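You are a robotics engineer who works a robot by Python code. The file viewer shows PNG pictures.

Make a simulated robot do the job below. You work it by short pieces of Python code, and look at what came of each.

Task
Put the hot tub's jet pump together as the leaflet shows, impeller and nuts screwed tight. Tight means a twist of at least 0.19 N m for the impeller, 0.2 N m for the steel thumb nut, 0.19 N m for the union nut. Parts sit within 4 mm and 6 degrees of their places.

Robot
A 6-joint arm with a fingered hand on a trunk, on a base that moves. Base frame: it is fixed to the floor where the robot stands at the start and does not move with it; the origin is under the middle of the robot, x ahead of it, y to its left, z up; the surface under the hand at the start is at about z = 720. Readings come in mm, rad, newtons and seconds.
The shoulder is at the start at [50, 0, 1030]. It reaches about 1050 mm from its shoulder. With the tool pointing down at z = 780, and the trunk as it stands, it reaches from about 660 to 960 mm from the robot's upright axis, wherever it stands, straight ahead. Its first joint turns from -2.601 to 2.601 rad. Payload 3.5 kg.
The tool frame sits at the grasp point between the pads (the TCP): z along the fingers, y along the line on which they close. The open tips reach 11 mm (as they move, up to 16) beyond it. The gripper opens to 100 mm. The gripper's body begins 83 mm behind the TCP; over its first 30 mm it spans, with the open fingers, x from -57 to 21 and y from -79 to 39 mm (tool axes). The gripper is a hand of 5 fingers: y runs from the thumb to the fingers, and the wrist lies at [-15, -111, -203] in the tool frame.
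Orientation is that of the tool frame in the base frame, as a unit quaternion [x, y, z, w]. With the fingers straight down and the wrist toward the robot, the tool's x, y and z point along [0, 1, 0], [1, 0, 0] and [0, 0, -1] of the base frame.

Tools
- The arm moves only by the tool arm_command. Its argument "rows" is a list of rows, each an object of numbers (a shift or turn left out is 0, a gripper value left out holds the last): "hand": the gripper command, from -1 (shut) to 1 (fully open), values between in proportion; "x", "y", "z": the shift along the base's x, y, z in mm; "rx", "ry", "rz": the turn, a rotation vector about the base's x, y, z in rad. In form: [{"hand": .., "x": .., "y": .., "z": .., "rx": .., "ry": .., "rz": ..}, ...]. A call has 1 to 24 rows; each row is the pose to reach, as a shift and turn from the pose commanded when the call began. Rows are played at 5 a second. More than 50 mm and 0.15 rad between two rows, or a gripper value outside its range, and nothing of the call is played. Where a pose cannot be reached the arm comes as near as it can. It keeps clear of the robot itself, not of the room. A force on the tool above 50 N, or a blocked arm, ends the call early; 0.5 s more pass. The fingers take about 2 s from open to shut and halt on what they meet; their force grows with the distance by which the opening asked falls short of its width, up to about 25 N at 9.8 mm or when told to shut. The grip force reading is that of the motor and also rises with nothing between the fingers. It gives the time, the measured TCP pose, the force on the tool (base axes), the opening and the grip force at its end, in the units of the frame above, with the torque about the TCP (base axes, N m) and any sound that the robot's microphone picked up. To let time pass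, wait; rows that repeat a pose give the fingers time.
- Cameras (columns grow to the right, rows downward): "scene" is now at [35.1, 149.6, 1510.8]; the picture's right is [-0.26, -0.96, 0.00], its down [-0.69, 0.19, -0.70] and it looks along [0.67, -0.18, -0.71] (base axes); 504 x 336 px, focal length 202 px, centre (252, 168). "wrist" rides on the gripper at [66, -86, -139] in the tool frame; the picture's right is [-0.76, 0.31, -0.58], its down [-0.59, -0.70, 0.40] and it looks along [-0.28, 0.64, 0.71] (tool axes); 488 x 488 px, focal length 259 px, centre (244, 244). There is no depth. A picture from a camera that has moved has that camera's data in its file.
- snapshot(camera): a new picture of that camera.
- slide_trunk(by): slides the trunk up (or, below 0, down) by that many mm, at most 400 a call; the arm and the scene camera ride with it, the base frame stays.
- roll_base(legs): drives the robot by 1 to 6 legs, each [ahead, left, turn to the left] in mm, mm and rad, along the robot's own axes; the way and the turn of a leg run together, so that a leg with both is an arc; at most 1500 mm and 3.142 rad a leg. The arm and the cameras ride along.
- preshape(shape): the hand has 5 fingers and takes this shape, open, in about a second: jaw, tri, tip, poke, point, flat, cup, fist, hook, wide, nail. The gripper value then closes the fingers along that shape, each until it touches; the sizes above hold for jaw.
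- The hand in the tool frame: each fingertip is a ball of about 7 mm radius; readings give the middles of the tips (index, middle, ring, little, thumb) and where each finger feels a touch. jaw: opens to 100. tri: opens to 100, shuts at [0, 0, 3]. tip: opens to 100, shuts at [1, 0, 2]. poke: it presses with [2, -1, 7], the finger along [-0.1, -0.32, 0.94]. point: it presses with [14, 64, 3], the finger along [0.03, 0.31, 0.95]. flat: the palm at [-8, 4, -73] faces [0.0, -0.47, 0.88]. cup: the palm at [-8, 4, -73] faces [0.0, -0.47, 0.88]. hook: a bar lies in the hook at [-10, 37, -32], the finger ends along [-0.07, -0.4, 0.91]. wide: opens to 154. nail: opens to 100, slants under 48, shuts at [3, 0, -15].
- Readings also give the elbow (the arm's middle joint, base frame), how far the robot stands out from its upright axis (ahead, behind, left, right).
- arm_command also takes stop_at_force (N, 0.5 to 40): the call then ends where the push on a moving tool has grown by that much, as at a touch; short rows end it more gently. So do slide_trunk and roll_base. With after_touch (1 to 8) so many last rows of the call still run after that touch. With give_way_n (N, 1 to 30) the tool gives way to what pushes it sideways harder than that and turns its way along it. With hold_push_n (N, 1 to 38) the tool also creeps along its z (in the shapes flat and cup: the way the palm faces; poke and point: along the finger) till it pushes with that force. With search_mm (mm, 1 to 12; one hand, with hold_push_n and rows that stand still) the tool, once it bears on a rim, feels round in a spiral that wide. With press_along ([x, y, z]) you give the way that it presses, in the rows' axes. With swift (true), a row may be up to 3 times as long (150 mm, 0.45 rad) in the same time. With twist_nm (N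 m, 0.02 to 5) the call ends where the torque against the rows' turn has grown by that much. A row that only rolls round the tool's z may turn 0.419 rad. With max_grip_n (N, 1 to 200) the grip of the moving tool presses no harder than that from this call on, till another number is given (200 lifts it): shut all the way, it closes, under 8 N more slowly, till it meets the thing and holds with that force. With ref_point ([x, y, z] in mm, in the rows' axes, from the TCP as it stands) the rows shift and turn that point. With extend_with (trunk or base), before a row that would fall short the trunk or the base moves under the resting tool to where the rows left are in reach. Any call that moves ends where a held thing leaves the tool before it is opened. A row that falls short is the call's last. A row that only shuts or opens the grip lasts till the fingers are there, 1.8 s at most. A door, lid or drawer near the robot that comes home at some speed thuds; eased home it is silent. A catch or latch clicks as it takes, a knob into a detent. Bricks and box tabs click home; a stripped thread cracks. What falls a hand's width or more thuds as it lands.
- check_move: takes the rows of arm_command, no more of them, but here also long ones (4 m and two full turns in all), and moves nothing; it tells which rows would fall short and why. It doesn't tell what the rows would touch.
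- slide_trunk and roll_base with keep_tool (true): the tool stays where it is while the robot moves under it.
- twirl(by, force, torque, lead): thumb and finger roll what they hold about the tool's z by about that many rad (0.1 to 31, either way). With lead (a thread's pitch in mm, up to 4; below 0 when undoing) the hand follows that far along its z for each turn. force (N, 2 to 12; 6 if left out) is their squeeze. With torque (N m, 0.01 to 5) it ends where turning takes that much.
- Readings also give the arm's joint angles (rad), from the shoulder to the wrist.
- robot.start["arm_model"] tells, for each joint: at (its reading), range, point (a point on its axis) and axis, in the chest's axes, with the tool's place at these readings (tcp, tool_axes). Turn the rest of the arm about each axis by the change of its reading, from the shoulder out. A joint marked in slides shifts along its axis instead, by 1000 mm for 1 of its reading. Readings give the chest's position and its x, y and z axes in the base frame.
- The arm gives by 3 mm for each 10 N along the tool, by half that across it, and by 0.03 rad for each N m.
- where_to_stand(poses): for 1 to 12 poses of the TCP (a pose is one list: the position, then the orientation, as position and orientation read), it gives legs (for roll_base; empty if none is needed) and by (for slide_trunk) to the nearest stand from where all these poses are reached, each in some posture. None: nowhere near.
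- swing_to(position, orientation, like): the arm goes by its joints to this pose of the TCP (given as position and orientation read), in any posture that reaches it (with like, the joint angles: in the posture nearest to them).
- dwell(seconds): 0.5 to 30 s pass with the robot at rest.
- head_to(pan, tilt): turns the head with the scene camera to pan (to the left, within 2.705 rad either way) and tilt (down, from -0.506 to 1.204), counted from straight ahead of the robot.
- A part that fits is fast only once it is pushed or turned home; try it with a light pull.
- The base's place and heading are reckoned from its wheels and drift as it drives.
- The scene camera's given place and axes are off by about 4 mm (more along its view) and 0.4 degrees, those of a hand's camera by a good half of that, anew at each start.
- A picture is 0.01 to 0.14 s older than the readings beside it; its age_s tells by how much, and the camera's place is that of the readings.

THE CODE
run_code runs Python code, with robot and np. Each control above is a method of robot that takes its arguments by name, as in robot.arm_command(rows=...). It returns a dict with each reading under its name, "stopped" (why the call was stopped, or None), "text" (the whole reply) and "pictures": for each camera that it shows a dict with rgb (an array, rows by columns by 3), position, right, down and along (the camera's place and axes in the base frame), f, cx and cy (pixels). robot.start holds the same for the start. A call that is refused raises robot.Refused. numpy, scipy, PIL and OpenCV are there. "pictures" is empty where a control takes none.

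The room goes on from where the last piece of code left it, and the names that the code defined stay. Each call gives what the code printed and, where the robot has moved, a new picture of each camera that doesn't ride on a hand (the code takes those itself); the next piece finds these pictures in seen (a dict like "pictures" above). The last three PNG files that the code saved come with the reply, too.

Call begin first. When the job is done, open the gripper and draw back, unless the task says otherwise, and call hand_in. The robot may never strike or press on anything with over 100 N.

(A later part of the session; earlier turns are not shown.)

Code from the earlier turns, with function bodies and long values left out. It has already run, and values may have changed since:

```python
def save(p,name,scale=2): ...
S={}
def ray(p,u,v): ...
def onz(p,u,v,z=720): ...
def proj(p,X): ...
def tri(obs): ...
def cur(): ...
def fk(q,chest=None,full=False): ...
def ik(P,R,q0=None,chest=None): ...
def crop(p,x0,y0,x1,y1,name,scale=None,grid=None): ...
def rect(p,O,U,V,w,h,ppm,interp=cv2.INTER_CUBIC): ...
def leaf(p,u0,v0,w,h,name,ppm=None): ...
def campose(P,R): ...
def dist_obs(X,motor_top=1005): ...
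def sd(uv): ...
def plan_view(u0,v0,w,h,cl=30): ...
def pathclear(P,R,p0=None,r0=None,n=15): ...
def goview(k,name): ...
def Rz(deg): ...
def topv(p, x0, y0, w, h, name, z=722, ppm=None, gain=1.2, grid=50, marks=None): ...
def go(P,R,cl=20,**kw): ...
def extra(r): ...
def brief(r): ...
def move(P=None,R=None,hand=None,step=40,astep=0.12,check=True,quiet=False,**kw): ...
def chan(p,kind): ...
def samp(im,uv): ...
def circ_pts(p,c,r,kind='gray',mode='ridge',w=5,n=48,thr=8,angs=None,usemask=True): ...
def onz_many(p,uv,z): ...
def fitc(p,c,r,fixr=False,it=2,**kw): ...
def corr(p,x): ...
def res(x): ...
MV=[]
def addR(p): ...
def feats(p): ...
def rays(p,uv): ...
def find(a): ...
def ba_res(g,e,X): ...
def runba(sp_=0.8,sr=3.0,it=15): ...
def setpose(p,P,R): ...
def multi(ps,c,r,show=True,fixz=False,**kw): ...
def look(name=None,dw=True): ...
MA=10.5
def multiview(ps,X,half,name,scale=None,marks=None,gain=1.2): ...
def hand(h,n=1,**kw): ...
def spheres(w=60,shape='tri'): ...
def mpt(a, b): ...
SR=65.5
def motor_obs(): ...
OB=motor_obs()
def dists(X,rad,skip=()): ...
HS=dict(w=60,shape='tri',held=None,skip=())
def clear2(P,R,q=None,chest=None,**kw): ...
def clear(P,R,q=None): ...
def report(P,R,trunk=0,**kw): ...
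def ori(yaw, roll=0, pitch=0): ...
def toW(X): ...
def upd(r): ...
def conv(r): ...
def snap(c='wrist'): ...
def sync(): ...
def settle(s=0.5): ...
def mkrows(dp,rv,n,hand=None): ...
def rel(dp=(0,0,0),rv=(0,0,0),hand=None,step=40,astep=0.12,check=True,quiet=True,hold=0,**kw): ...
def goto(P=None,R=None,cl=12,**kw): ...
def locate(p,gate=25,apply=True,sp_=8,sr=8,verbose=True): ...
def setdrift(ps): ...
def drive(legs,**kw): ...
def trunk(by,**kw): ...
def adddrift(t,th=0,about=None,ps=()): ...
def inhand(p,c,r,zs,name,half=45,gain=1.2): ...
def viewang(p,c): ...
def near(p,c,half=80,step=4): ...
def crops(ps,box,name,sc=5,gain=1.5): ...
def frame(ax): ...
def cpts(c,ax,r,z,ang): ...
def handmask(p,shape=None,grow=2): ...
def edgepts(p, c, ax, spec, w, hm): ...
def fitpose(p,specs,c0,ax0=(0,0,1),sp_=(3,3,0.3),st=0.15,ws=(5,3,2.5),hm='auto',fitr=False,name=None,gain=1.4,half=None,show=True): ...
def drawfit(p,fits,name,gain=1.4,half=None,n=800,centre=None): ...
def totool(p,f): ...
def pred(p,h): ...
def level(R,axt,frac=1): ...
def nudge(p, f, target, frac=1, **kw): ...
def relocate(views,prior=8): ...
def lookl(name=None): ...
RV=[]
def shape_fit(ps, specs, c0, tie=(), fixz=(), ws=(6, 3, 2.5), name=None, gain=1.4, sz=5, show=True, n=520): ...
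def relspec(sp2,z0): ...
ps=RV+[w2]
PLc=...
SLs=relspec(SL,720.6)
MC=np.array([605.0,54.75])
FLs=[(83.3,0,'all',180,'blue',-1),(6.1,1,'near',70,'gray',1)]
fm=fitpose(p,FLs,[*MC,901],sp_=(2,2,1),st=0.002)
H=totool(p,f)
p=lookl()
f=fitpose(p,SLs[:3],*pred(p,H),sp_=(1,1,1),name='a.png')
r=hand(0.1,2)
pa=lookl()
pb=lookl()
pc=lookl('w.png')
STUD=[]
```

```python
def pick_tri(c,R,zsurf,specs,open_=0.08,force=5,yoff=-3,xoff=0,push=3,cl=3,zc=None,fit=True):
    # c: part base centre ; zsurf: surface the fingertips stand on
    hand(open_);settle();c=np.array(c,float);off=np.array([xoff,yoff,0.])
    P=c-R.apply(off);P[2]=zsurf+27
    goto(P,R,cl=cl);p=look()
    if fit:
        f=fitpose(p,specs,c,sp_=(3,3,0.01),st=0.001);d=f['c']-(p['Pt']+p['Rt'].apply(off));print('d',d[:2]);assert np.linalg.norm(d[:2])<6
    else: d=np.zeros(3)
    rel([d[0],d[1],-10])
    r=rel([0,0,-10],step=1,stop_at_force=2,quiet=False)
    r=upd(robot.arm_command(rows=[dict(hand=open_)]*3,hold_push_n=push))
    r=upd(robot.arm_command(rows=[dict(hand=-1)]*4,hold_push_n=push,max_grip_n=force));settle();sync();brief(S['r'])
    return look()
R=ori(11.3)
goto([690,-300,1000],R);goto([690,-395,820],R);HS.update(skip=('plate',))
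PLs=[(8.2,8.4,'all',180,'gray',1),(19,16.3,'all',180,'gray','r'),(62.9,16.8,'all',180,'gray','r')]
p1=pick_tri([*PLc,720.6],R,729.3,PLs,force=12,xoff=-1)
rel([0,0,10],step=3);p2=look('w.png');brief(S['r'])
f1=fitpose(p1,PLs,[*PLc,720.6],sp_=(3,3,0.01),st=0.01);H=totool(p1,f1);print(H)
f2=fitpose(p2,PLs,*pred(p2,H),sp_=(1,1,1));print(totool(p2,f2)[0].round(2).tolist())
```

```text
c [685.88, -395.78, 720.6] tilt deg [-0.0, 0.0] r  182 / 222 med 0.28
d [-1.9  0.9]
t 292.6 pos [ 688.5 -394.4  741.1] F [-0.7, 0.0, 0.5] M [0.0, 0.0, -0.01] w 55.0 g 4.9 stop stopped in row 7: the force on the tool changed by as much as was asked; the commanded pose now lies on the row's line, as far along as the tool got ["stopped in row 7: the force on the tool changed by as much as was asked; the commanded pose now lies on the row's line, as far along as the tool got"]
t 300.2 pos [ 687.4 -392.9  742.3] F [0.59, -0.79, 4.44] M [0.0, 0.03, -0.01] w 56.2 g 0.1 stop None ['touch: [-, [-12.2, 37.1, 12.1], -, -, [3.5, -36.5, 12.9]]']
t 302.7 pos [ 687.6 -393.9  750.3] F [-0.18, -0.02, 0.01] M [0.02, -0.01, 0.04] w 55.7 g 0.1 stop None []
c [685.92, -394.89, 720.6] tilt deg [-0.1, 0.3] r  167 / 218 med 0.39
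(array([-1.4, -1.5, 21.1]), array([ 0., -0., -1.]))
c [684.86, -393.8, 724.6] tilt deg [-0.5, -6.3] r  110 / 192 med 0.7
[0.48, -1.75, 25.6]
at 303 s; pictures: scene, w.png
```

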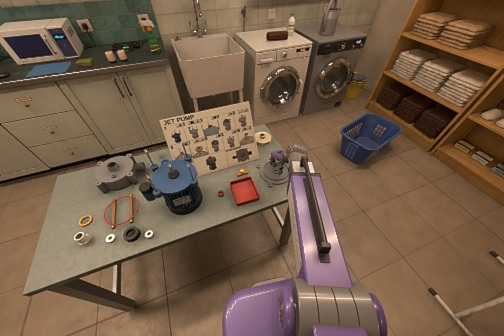

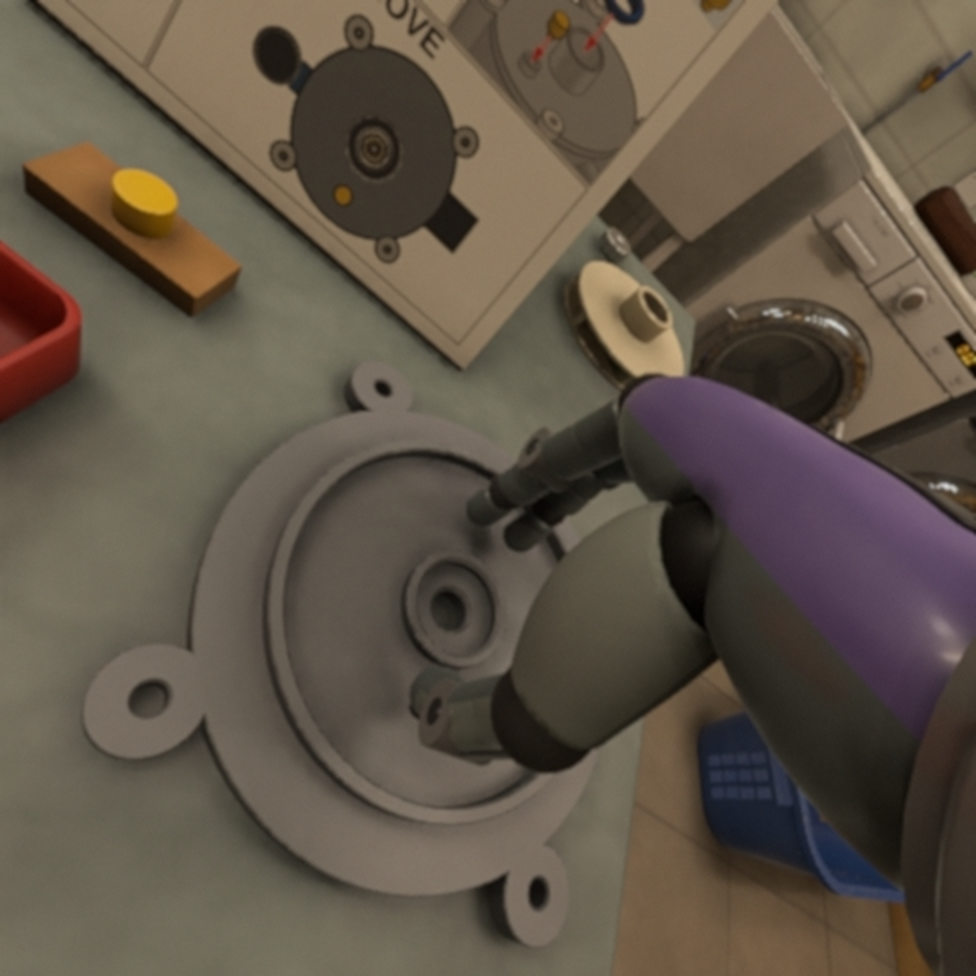

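```python
r=rel([0,0,-12],step=1,stop_at_force=2,quiet=False)
rel([0,0,0.3])
r=upd(robot.arm_command(rows=[dict(hand=-0.15)]*2,max_grip_n=12));brief(r)
r=upd(robot.arm_command(rows=[dict(hand=-1)]*3,max_grip_n=12));brief(r);settle();sync();brief(S['r']);print(S['r']['fingertips'])
p1=look('w.png')
```

```text
t 308.2 pos [ 685.5 -395.   742.6] F [0.6, 0.3, 0.5] M [0.01, 0.01, -0.01] w 55.7 g 0.1 stop stopped in row 10: the force on the tool changed by as much as was asked; the commanded pose now lies on the row's line, as far along as the tool got ["stopped in row 10: the force on the tool changed by as much as was asked; the commanded pose now lies on the row's line, as far along as the tool got"]
t 310.9 pos [ 686.  -394.7  742.9] F [0.02, 0.14, -0.15] M [-0.01, -0.04, -0.03] w 43.8 g 0.0 stop None []
t 312.4 pos [ 687.6 -394.8  744.4] F [-0.22, -0.08, 1.32] M [0.01, 0.0, 0.0] w 31.8 g 5.2 stop None ['touch: [[7.4, 17.6, 8.6], [-8.5, 19.3, 8.2], -, -, [0.3, -20.4, 8.2]]']
t 312.9 pos [ 687.6 -394.8  744.5] F [-0.7, -0.05, 3.93] M [0.01, 0.04, 0.01] w 31.4 g 5.2 stop None ['touch: [[6.5, 17.8, 7.9], [-8.3, 18.9, 8.0], -, -, [-0.1, -20.7, 7.6]]']
[[7.6, 21.9, 3.9], [-8.6, 22.1, 3.7], [-23.3, -18.1, -46.7], [-31.8, -15.8, -53.6], [0.2, -23.8, 3.1]]
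at 313 s; pictures: scene, w.png
```

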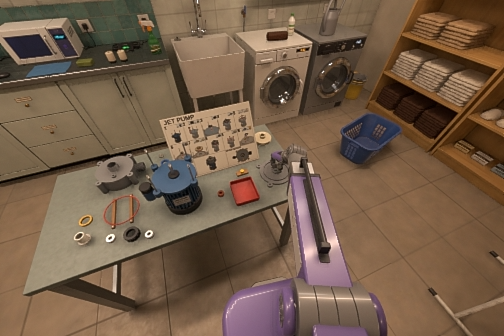

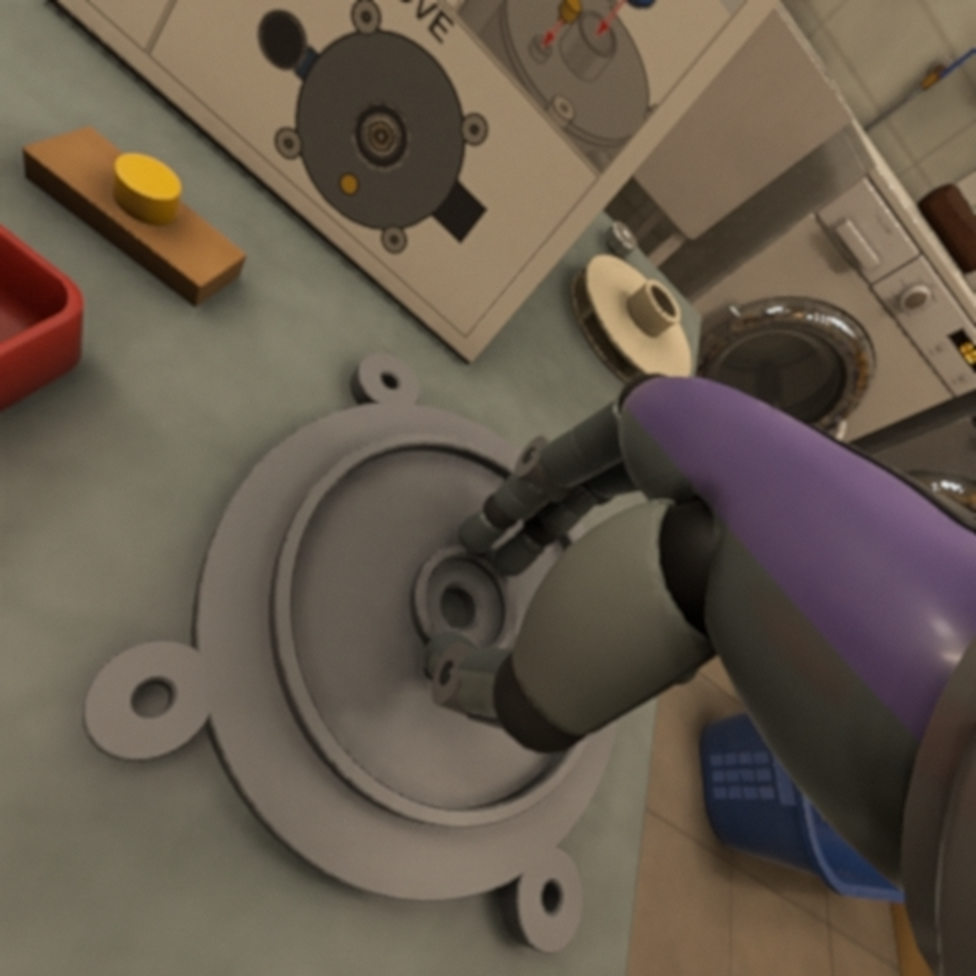

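```python
r=hand(-0.08,2);brief(r)
r=rel([0,0,-5],step=0.7,stop_at_force=2,quiet=False)
r=upd(robot.arm_command(rows=[dict(hand=-1)]*5,hold_push_n=4,max_grip_n=7));brief(r);settle();sync();brief(S['r']);print(S['r']['fingertips'])
p1=look('w.png')
```

```text
t 315.2 pos [ 688.1 -394.5  743.9] F [-0.3, -0.09, 1.61] M [0.02, -0.02, 0.04] w 48.3 g 0.1 stop None []
t 316.6 pos [ 687.6 -393.6  742.8] F [-0.9, -1.1, -0.1] M [0.01, 0.01, -0.02] w 41.3 g 4.9 stop stopped in row 5: the force on the tool changed by as much as was asked; the commanded pose now lies on the row's line, as far along as the tool got ['touch: [-, -, -, -, [-1.6, -20.3, 5.8]]', "stopped in row 5: the force on the tool changed by as much as was asked; the commanded pose now lies on the row's line, as far along as the tool got"]
t 318.2 pos [ 687.6 -393.1  743. ] F [0.7, -0.2, 4.26] M [-0.01, -0.03, -0.01] w 36.1 g 4.6 stop None ['touch: [[6.4, 18.8, 6.4], [-7.8, 19.2, 6.8], -, -, [-1.5, -20.2, 5.9]]']
t 318.8 pos [ 687.6 -393.1  743. ] F [0.66, 0.27, 4.07] M [-0.03, -0.01, 0.02] w 36.1 g 5.0 stop None ['touch: [[7.2, 18.8, 5.5], [-7.3, 20.0, 5.4], -, -, [-1.3, -19.5, 6.1]]']
[[7.6, 23.6, 3.5], [-9.7, 24.0, 3.5], [-23.4, -17.6, -50.9], [-32.8, -16.8, -59.5], [0.3, -24.0, 2.2]]
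at 319 s; pictures: scene, w.png
```

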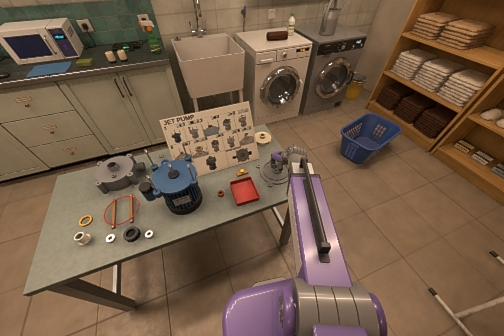

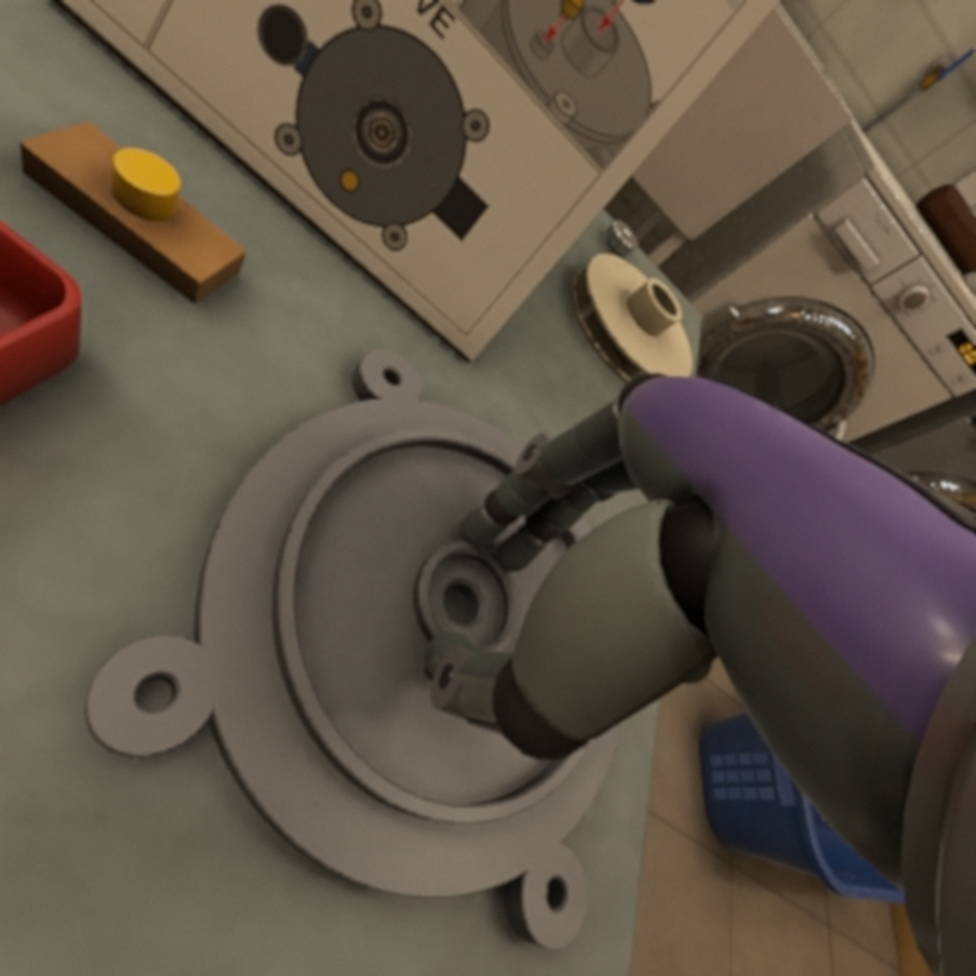

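```python
r=hand(-1,2,max_grip_n=12);brief(r)
f1=fitpose(p1,PLs,[*PLc,720.6],sp_=(3,3,0.01),st=0.01);H=totool(p1,f1);print(H)
rel([0,0,9],step=2);p2=look('w.png');brief(S['r'])
f2=fitpose(p2,PLs,*pred(p2,H),sp_=(1,1,1));print(totool(p2,f2)[0].round(2).tolist())
```

```text
t 319.9 pos [ 687.6 -393.1  743.1] F [0.74, -0.54, 3.76] M [-0.04, -0.02, 0.01] w 35.9 g 4.6 stop None ['touch: [[7.0, 19.5, 5.7], [-8.4, 20.4, 6.7], -, -, [-0.7, -20.3, 6.2]]']
c [686.42, -395.45, 720.6] tilt deg [0.1, 0.1] r  156 / 202 med 0.4
(array([-1.2, -1. , 21.6]), array([-0.,  0., -1.]))
t 321.6 pos [ 687.8 -394.5  749.1] F [0.3, -0.6, 0.6] M [0.01, -0.02, -0.01] w 17.2 g 0.0 stop stopped in row 5: the held thing left the tool; the commanded pose is now the measured one ['stopped in row 5: the held thing left the tool; the commanded pose is now the measured one']
t 322.6 pos [ 687.8 -394.5  749.1] F [0.11, 0.14, -0.06] M [0.0, -0.01, -0.01] w 0.0 g 2.6 stop None []
c [686.65, -396.49, 724.51] tilt deg [1.9, 1.4] r  94 / 144 med 0.28
[-2.4, -1.65, 24.21]
at 323 s; pictures: scene, w.png
```

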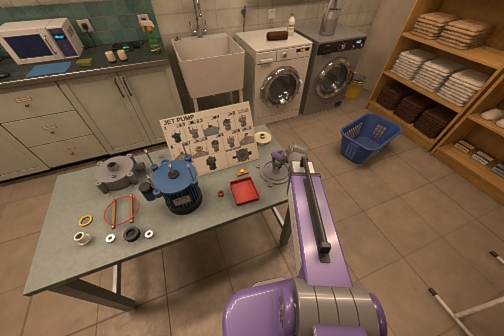

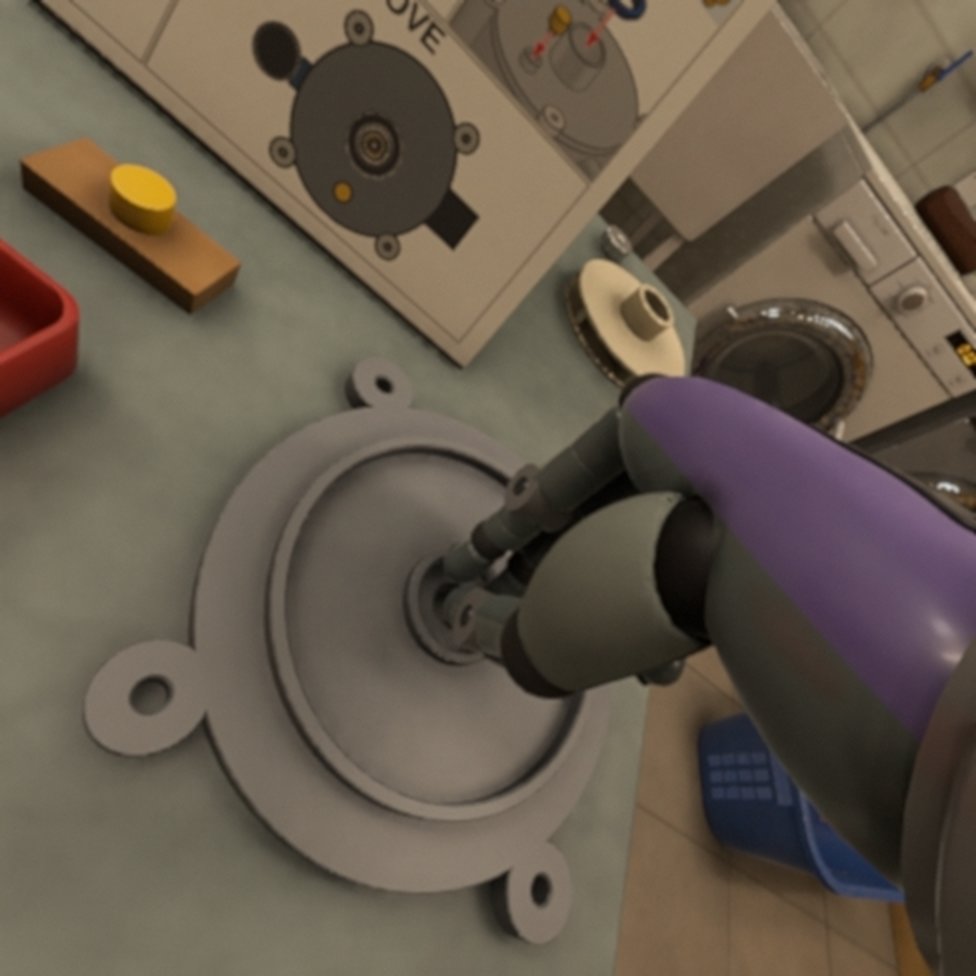

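```python
rel([0,0,50],step=20)
upd(robot.preshape(shape='nail'));r=hand(-0.02,2,max_grip_n=200);r=settle();brief(r);print(r['fingertips'])
p=look('w.png');f=fitpose(p,PLs,[*PLc,720.6],sp_=(3,3,0.01),st=0.001)
off=np.array([1.3,0,0]);d=f['c']-(p['Pt']+p['Rt'].apply(off));print(d)
rel([d[0],d[1],742-p['Pt'][2]],step=15,stop_at_force=3)
p=look();f=fitpose(p,PLs,[*PLc,720.6],sp_=(3,3,0.01),st=0.001);d=f['c']-(p['Pt']+p['Rt'].apply(off));print(d)
rel([d[0],d[1],0])
r=rel([0,0,-22],step=1,stop_at_force=2,quiet=False);r=settle();brief(r);print(r['fingertips'])
p0=look();crops([p0],(150,210,350,410),'a.png',gain=1.6)
```

```text
t 327.9 pos [ 689.4 -392.7  798.2] F [0.14, 0.12, -0.26] M [0.0, -0.01, -0.01] w 48.9 g 0.2 stop None []
[[0.7, 31.9, -13.3], [-8.6, -12.0, -32.2], [-23.9, -17.5, -41.1], [-33.1, -16.2, -48.5], [0.7, -31.8, -11.5]]
c [686.94, -395.19, 720.6] tilt deg [-0.0, 0.0] r  221 / 249 med 0.35
[ -1.8  -3.6 -77.7]
c [686.77, -394.8, 720.6] tilt deg [0.0, 0.0] r  158 / 204 med 0.34
[  1.1   0.2 -22.3]
t 336.5 pos [ 688.3 -397.4  726.2] F [-0.1, -1.0, -0.2] M [0.0, 0.02, 0.02] w 48.9 g 0.0 stop stopped in row 19: the force on the tool changed by as much as was asked; the commanded pose now lies on the row's line, as far along as the tool got ["stopped in row 19: the force on the tool changed by as much as was asked; the commanded pose now lies on the row's line, as far along as the tool got"]
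t 337.0 pos [ 688.3 -397.4  726.2] F [-0.05, -0.04, 0.07] M [-0.01, -0.01, -0.01] w 48.9 g 0.1 stop None []
[[0.7, 31.9, -13.3], [-8.6, -12.0, -32.2], [-23.9, -17.5, -41.1], [-33.1, -16.2, -48.5], [0.7, -31.8, -11.5]]
at 338 s; pictures: scene, w.png, a.png
```

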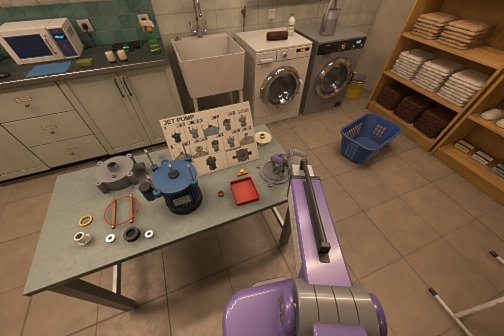

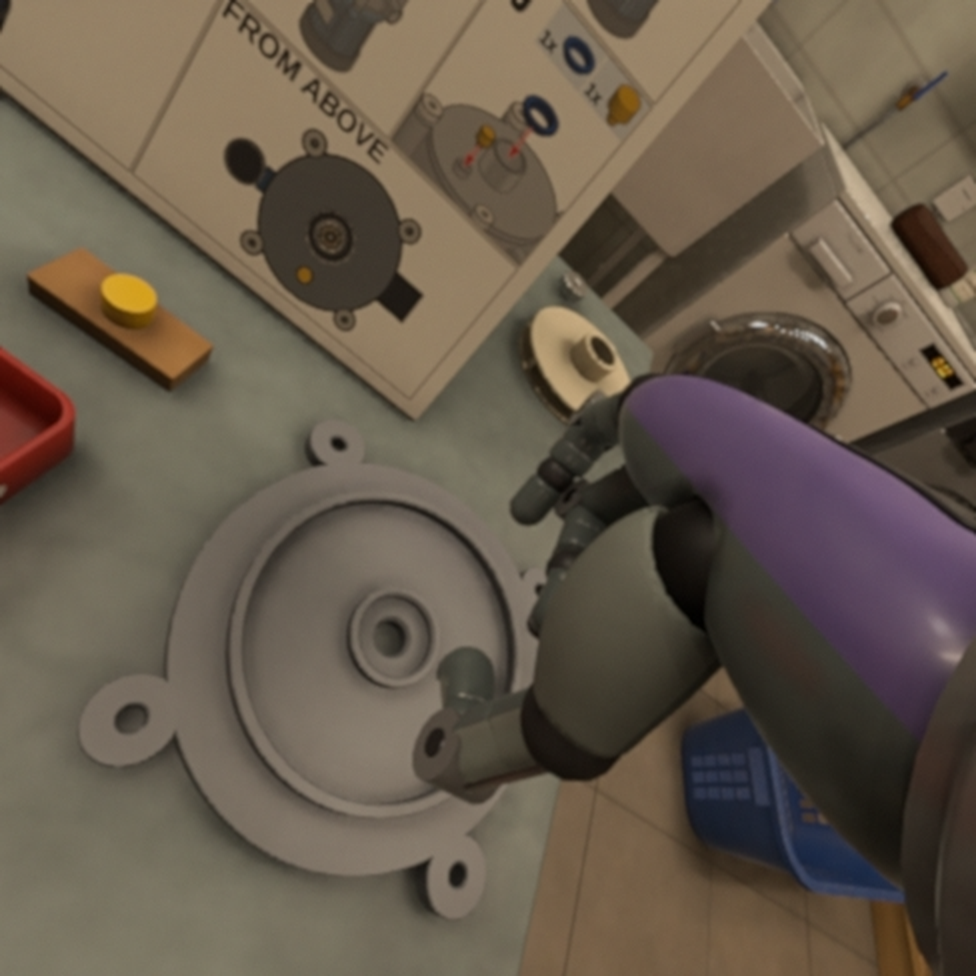

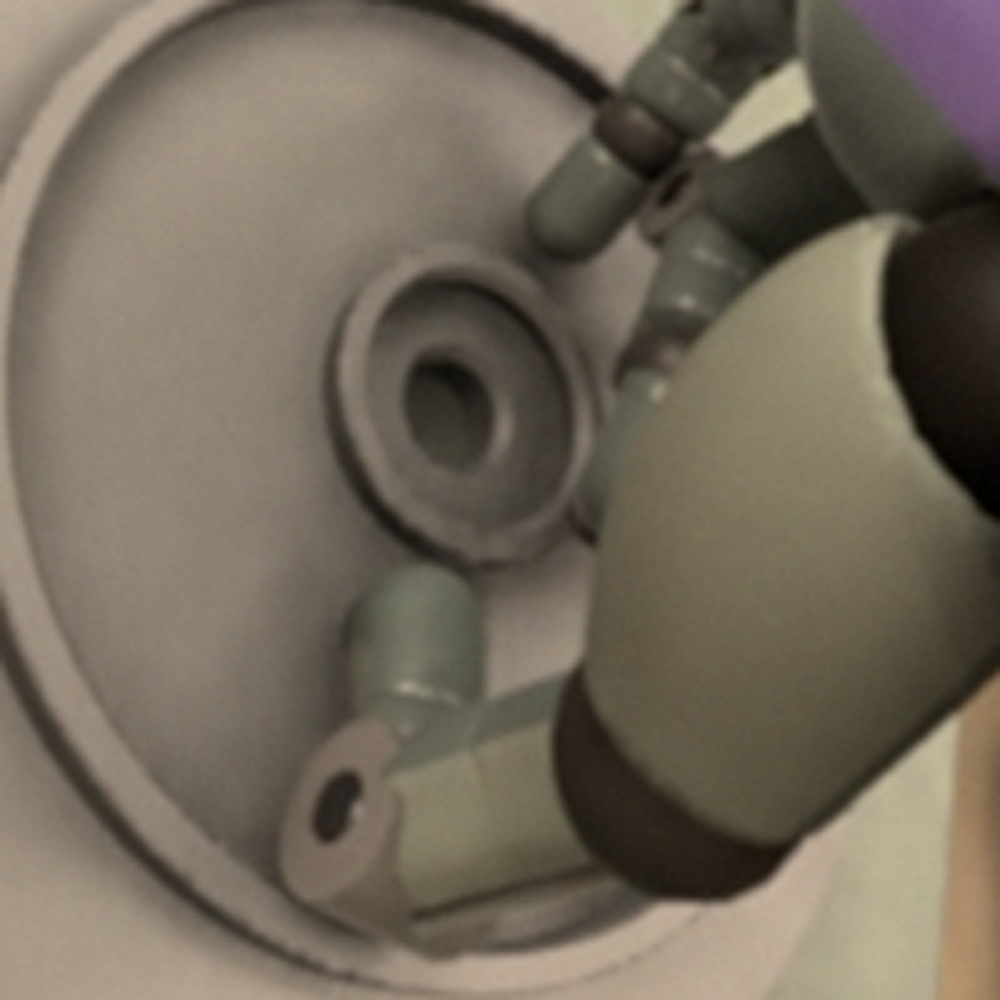

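```python
r=upd(robot.arm_command(rows=[dict(hand=-0.02)]*3,hold_push_n=3));brief(r)
r=upd(robot.arm_command(rows=[dict(hand=-1)]*5,hold_push_n=3,max_grip_n=7));brief(r)
r=upd(robot.arm_command(rows=[dict(hand=-1)]*3,max_grip_n=14));settle();sync();brief(S['r']);print(S['r']['fingertips'])
p1=look()
f1=fitpose(p1,PLs,[*PLc,720.6],sp_=(3,3,0.01),st=0.01);H=totool(p1,f1);print(H)
rel([0,0,9],step=2);p2=look('w.png');brief(S['r'])
f2=fitpose(p2,PLs,*pred(p2,H),sp_=(1,1,1));print(totool(p2,f2)[0].round(2).tolist())
crops([p1,p2],(190,230,320,360),'a.png',gain=1.6,sc=4)
```

```text
t 338.4 pos [ 686.8 -397.6  725.3] F [-0.24, -0.1, 2.24] M [-0.05, 0.11, 0.01] w 48.7 g 0.0 stop None ['touch: [-, -, -, -, [-2.8, -26.1, -3.7]]']
t 340.8 pos [ 686.9 -397.2  724.7] F [0.67, -0.33, 3.13] M [0.04, -0.05, -0.03] w 37.3 g 4.9 stop None ['touch: [[1.7, 22.9, -11.1], -, -, -, [2.3, -18.8, -8.9]]']
t 342.0 pos [ 687.  -397.2  724.9] F [1.61, -0.35, 2.8] M [0.04, -0.06, -0.01] w 36.6 g 5.0 stop None ['touch: [[2.0, 22.9, -11.1], -, -, -, [2.5, -19.6, -8.6]]']
[[2.0, 25.6, -14.1], [-8.5, -14.6, -40.0], [-24.0, -17.9, -47.9], [-33.7, -17.5, -55.2], [2.3, -24.6, -14.3]]
c [686.84, -394.52, 720.6] tilt deg [0.1, 0.0] r  144 / 200 med 0.5
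(array([2.5, 0. , 4.7]), array([-0., -0., -1.]))
t 344.1 pos [ 688.9 -397.7  731.4] F [0.2, 1.5, -0.3] M [0.06, -0.03, -0.03] w 18.6 g 9.0 stop stopped in row 5: the held thing left the tool; the commanded pose is now the measured one ['stopped in row 5: the held thing left the tool; the commanded pose is now the measured one']
t 344.9 pos [ 688.4 -398.2  730.9] F [0.07, -0.27, -0.19] M [0.01, 0.06, 0.0] w 1.1 g 0.0 stop None []
c [687.53, -395.39, 721.96] tilt deg [0.8, 1.4] r  109 / 154 med 0.27
[1.71, 0.14, 8.88]
at 345 s; pictures: scene, w.png, a.png
```

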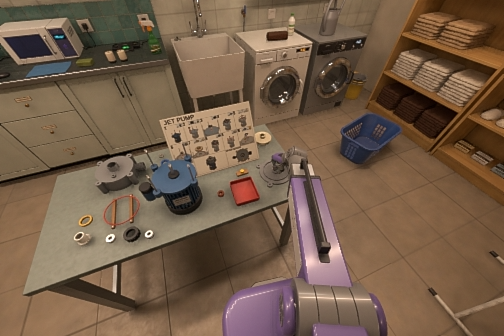

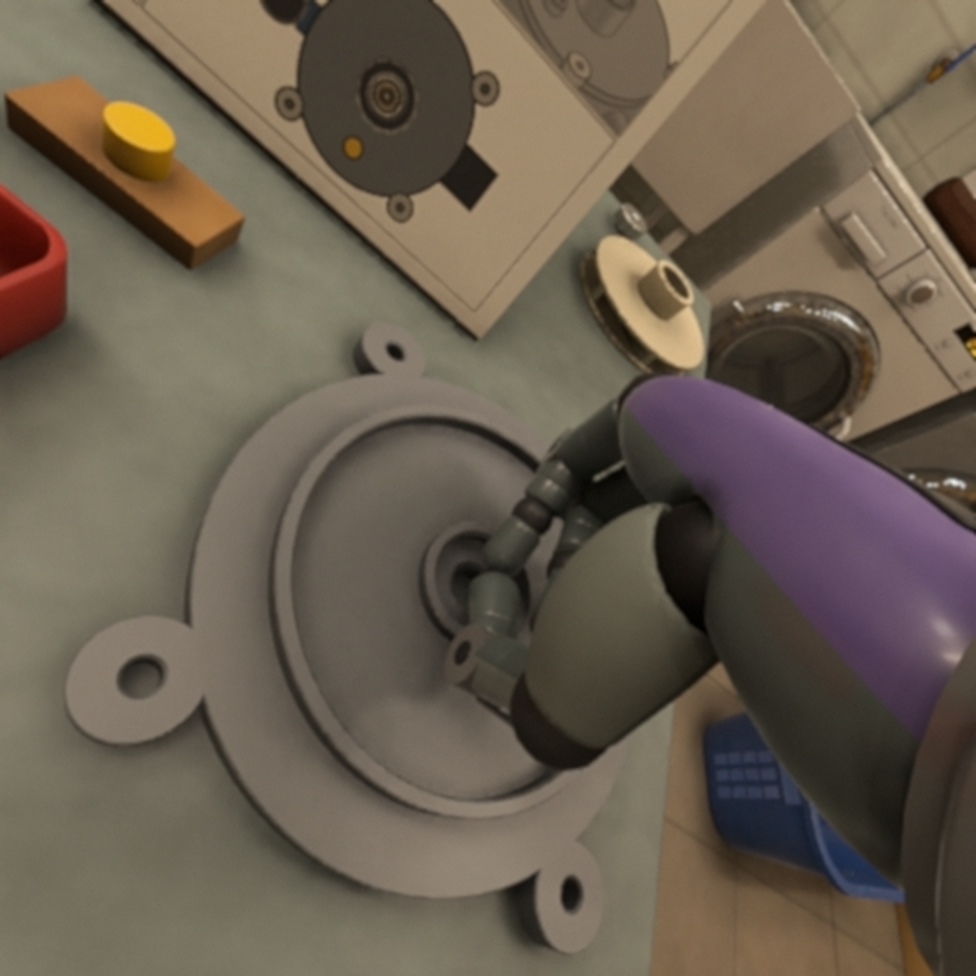

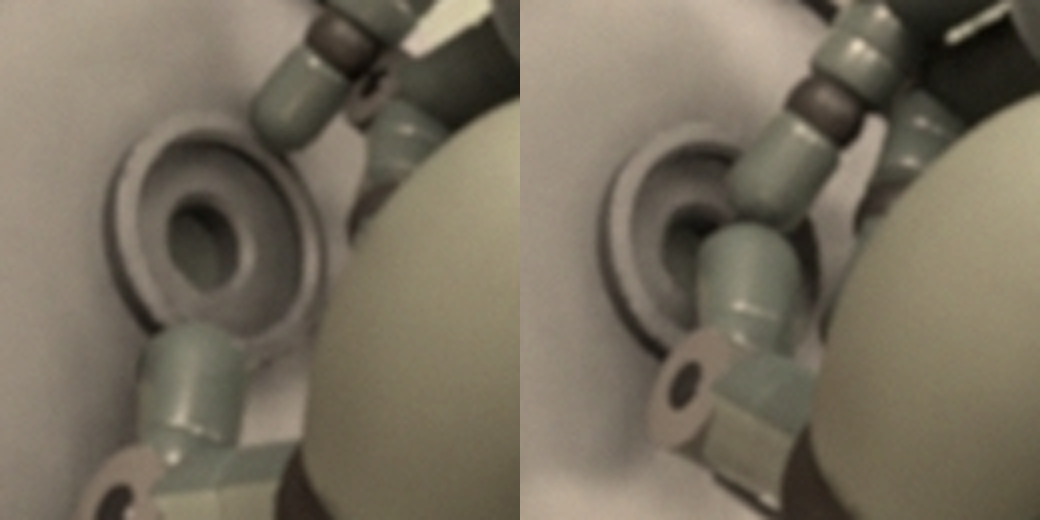

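```python
rel([0,0,55],step=20)
upd(robot.preshape(shape='tri'));r=hand(-0.08,2,max_grip_n=200);r=settle();brief(r);print(r['fingertips'])
R=ori(11.3,0,1.0);goto([PLc[0],PLc[1]+1,757],R,cl=None)
p=look();f=fitpose(p,PLs,[*PLc,720.6],sp_=(3,3,0.01),st=0.001)
off=np.array([-0.5,-0.5,0]);d=f['c']-(p['Pt']+p['Rt'].apply(off));print(d)
rel([d[0],d[1],-9])
r=rel([0,0,-10],step=0.7,stop_at_force=3,quiet=False)
r=upd(robot.arm_command(rows=[dict(hand=-0.08)]*6,hold_push_n=10));brief(r)
for h in(-0.2,-0.3,-0.4,-0.5):
    r=upd(robot.arm_command(rows=[dict(hand=h)]*3));brief(r)
settle();sync();print(S['r']['fingertips'])
p1=look();crops([p1],(190,240,320,370),'a.png',gain=1.6,sc=7)
```

```text
t 349.6 pos [ 687.4 -398.1  785.7] F [0.02, -0.47, -0.07] M [-0.02, -0.01, 0.03] w 47.5 g 0.0 stop None []
[[8.3, 30.4, 4.4], [-9.0, 29.8, 4.1], [-23.4, -17.0, -41.6], [-33.2, -14.5, -48.9], [-0.4, -31.3, 3.4]]
c [685.71, -394.9, 720.6] tilt deg [-0.0, 0.0] r  171 / 217 med 0.41
[ -0.    0.8 -35.5]
t 354.8 pos [ 687.2 -392.7  741.7] F [-0.2, 0.2, -0.5] M [0.0, 0.0, 0.0] w 47.4 g 0.1 stop stopped in row 12: the force on the tool changed by as much as was asked; the commanded pose now lies on the row's line, as far along as the tool got ["stopped in row 12: the force on the tool changed by as much as was asked; the commanded pose now lies on the row's line, as far along as the tool got"]
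t 356.6 pos [ 687.2 -393.2  741.6] F [0.23, 0.18, 9.19] M [-0.05, 0.03, 0.09] w 45.8 g 0.1 stop None ['touch: [-, [-11.7, 31.8, 12.1], -, -, [4.1, -33.7, 11.7]]']
t 357.9 pos [ 687.5 -392.8  741.6] F [0.03, 0.15, 9.89] M [0.0, -0.09, -0.01] w 37.3 g 1.6 stop None ['touch: [[6.6, 20.2, 4.8], [-10.0, 23.9, 9.2], -, -, [0.9, -23.0, 8.0]]']
t 359.1 pos [ 687.5 -392.7  741.5] F [0.22, 0.23, 9.47] M [0.0, -0.13, 0.02] w 36.0 g 2.4 stop None ['touch: [[8.7, 22.9, 8.0], [-9.4, 24.2, 9.4], -, -, [0.0, -20.9, 6.2]]']
t 359.8 pos [ 687.4 -392.7  741.5] F [0.17, 0.71, 9.6] M [-0.07, -0.12, -0.02] w 36.9 g 4.7 stop None ['touch: [[6.4, 19.7, 4.6], [-10.2, 25.3, 9.2], -, -, [0.4, -21.0, 7.3]]']
t 360.6 pos [ 687.4 -392.7  741.5] F [0.38, 0.46, 9.82] M [-0.03, -0.12, 0.0] w 36.9 g 5.5 stop None ['touch: [[7.6, 20.0, 5.6], [-9.8, 24.6, 8.8], -, -, [0.1, -21.5, 7.0]]']
[[7.8, 24.1, 4.0], [-9.3, 25.2, 2.4], [-23.1, -18.2, -46.2], [-32.9, -16.9, -52.8], [0.0, -25.3, 2.2]]
at 362 s; pictures: scene, a.png
```

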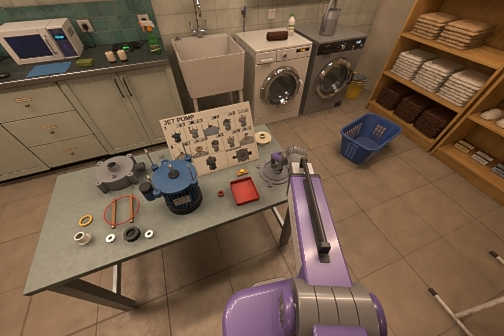

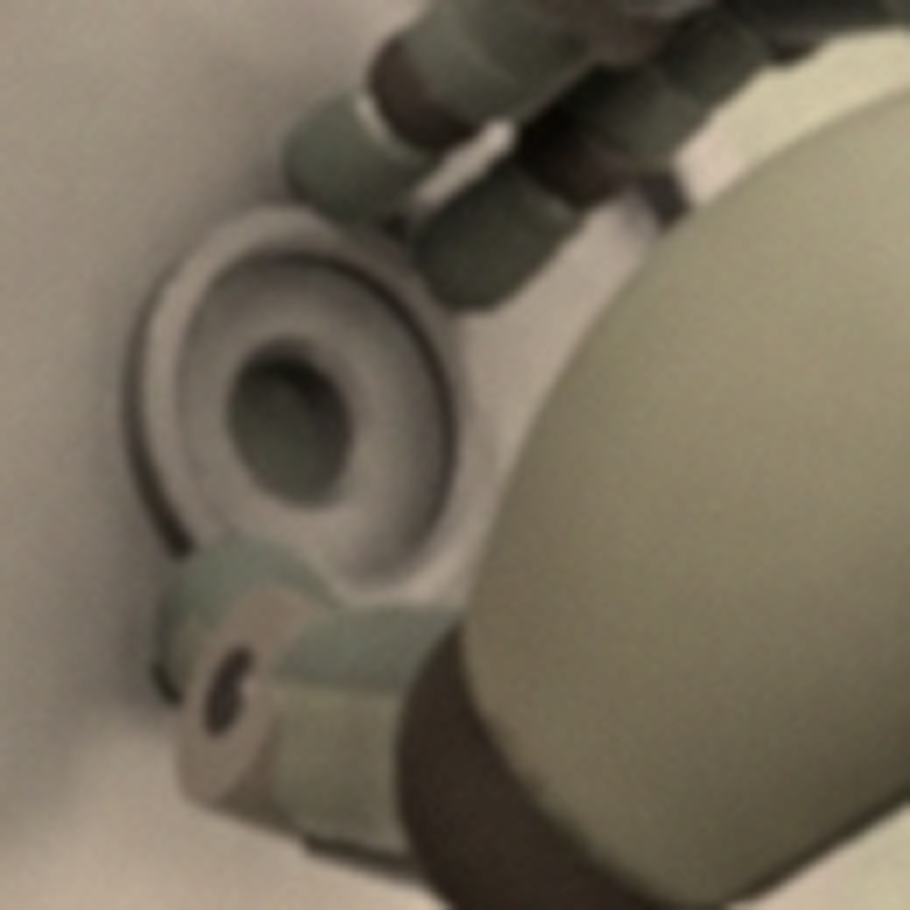

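```python
for h in(-0.7,-1):
    r=upd(robot.arm_command(rows=[dict(hand=h)]*4));brief(r)
p1=look()
f1=fitpose(p1,PLs,[*PLc,720.6],sp_=(3,3,0.01),st=0.01);H=totool(p1,f1);print(H)
for i in range(8):
    r=rel([0,0,1.0],hold=2);brief(r)
    if r['stopped'] or r['gripper_width']<30: break
p2=look('w.png')
```

```text
t 362.6 pos [ 687.4 -392.7  741.5] F [0.46, 0.76, 9.41] M [-0.03, -0.11, 0.02] w 36.9 g 4.5 stop None ['touch: [[7.1, 19.7, 4.8], [-10.4, 25.5, 8.7], -, -, [-0.5, -21.1, 6.7]]']
t 363.6 pos [ 687.4 -392.7  741.5] F [0.22, 0.66, 9.66] M [-0.04, -0.07, 0.03] w 36.9 g 4.6 stop None ['touch: [[7.3, 20.0, 5.0], [-10.3, 23.9, 10.2], -, -, [0.0, -21.2, 6.3]]']
c [686.59, -393.97, 720.6] tilt deg [-0.3, 0.5] r  155 / 209 med 0.4
(array([-1.5, -0.5, 20.4]), array([ 0., -0., -1.]))
t 364.9 pos [ 687.5 -392.8  741.8] F [-0.07, 1.8, 6.49] M [-0.04, -0.04, 0.01] w 35.5 g 4.7 stop None ['touch: [[7.0, 20.1, 5.0], [-10.2, 24.5, 9.0], -, -, [-1.6, -19.6, 5.4]]']
t 365.6 pos [ 687.3 -392.5  741.9] F [0.99, -0.12, 6.33] M [-0.01, -0.08, -0.04] w 34.9 g 5.5 stop None ['touch: [[7.1, 20.2, 5.7], [-9.8, 24.1, 8.2], -, -, [-0.9, -19.4, 5.9]]']
t 366.3 pos [ 687.1 -392.7  742.1] F [1.51, 0.48, 4.29] M [-0.03, -0.05, 0.0] w 34.2 g 5.0 stop None ['touch: [[6.5, 19.6, 5.5], [-8.8, 23.2, 7.8], -, -, [-1.1, -18.8, 5.8]]']
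t 367.0 pos [ 686.3 -392.5  741.2] F [-0.01, -0.02, 2.56] M [-0.01, 0.02, -0.04] w 34.1 g 4.9 stop None ['touch: [[6.8, 20.7, 6.7], [-8.1, 21.0, 6.3], -, -, [-1.3, -19.8, 7.2]]']
t 368.0 pos [ 687.  -392.1  744.3] F [1.39, 0.69, 2.53] M [-0.02, -0.04, -0.01] w 34.0 g 5.1 stop None ['touch: [[8.4, 19.4, 8.3], [-7.6, 19.9, 9.0], -, -, [-1.0, -20.1, 9.2]]']
t 369.0 pos [ 686.6 -393.7  745. ] F [1.55, -0.35, 3.88] M [-0.01, -0.09, 0.01] w 29.3 g 10.2 stop None ['touch: [[8.3, 19.4, 8.9], [-7.8, 21.2, 10.0], -, -, [-2.2, -20.0, 11.9]]']
at 370 s; pictures: scene, w.png
```

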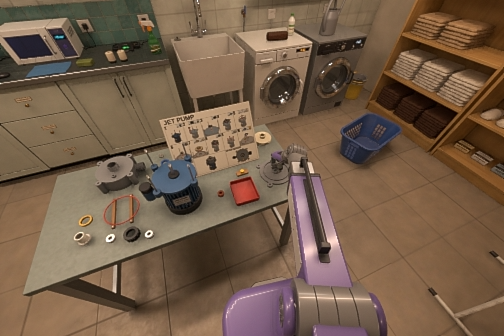

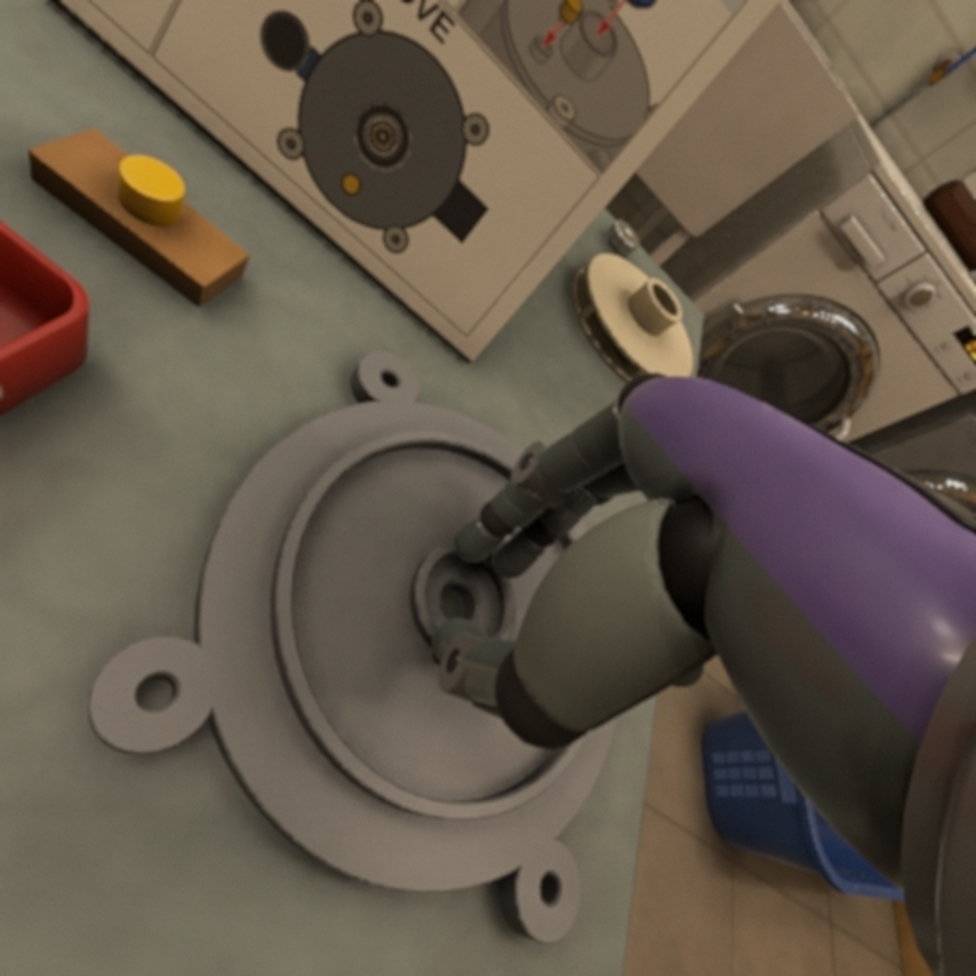

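```python
hand(-0.05,2);rel([0,0,70],step=20)
upd(robot.preshape(shape='wide'));r=settle();brief(r);print(r['fingertips'])
ims=[]
for h in(0.85,0.7,0.6):
    hand(h,2);r=settle();print(h,r['gripper_width'],r['fingertips']);ims.append(look(dw=False))
crops([ims[0],ims[2]],(150,150,420,460),'a.png',sc=2,gain=1.4)
PL2c,PL2=shape_fit([ims[0],p1,p2,RV[1],RV[0]],[(83,730.2,'near',80,'gray',0),(65,738,'near',60,'gray',-1),(61,738,'far',70,'gray',1),(61,730.2,'far',60,'gray',-1),(8.3,730.2,'all',180,'gray',1),(17.5,736.3,'far',70,'gray',1),(63,738,'all',180,'gray','r')],PLc,tie=[(2,3,'r'),(1,2,'z'),(2,6,'z'),(3,4,'z'),(0,3,'z')],ws=(3,2),name='b.png')
```

```text
t 374.4 pos [ 686.7 -394.8  814.7] F [-0.06, -0.17, -0.09] M [-0.01, -0.01, 0.0] w 152.4 g 0.1 stop None []
[[5.8, 81.8, -19.8], [-10.3, 84.2, -16.1], [-28.0, 84.5, -20.2], [-46.4, 76.5, -43.0], [0.4, -84.7, -14.0]]
0.85 143.0 [[6.1, 76.7, -15.1], [-11.0, 79.4, -9.7], [-26.8, 77.8, -14.9], [-46.1, 72.2, -37.5], [0.3, -79.1, -10.5]]
0.7 130.4 [[6.0, 71.6, -9.7], [-11.5, 73.2, -6.2], [-26.6, 72.3, -9.7], [-43.8, 68.1, -32.6], [0.2, -74.2, -4.2]]
0.6 124.3 [[6.2, 67.0, -6.3], [-11.6, 68.1, -2.1], [-27.5, 68.9, -6.0], [-43.9, 63.7, -29.0], [-0.4, -70.8, -3.3]]
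xy [687.73, -395.51] [(82.7, 728.1), (65.1, 735.6), (61.6, 735.6), (61.6, 728.1), (8.3, 728.1), (18.4, 730.9), (63.2, 735.7)] med 0.31 1957
at 379 s; pictures: scene, a.png, b.png
```

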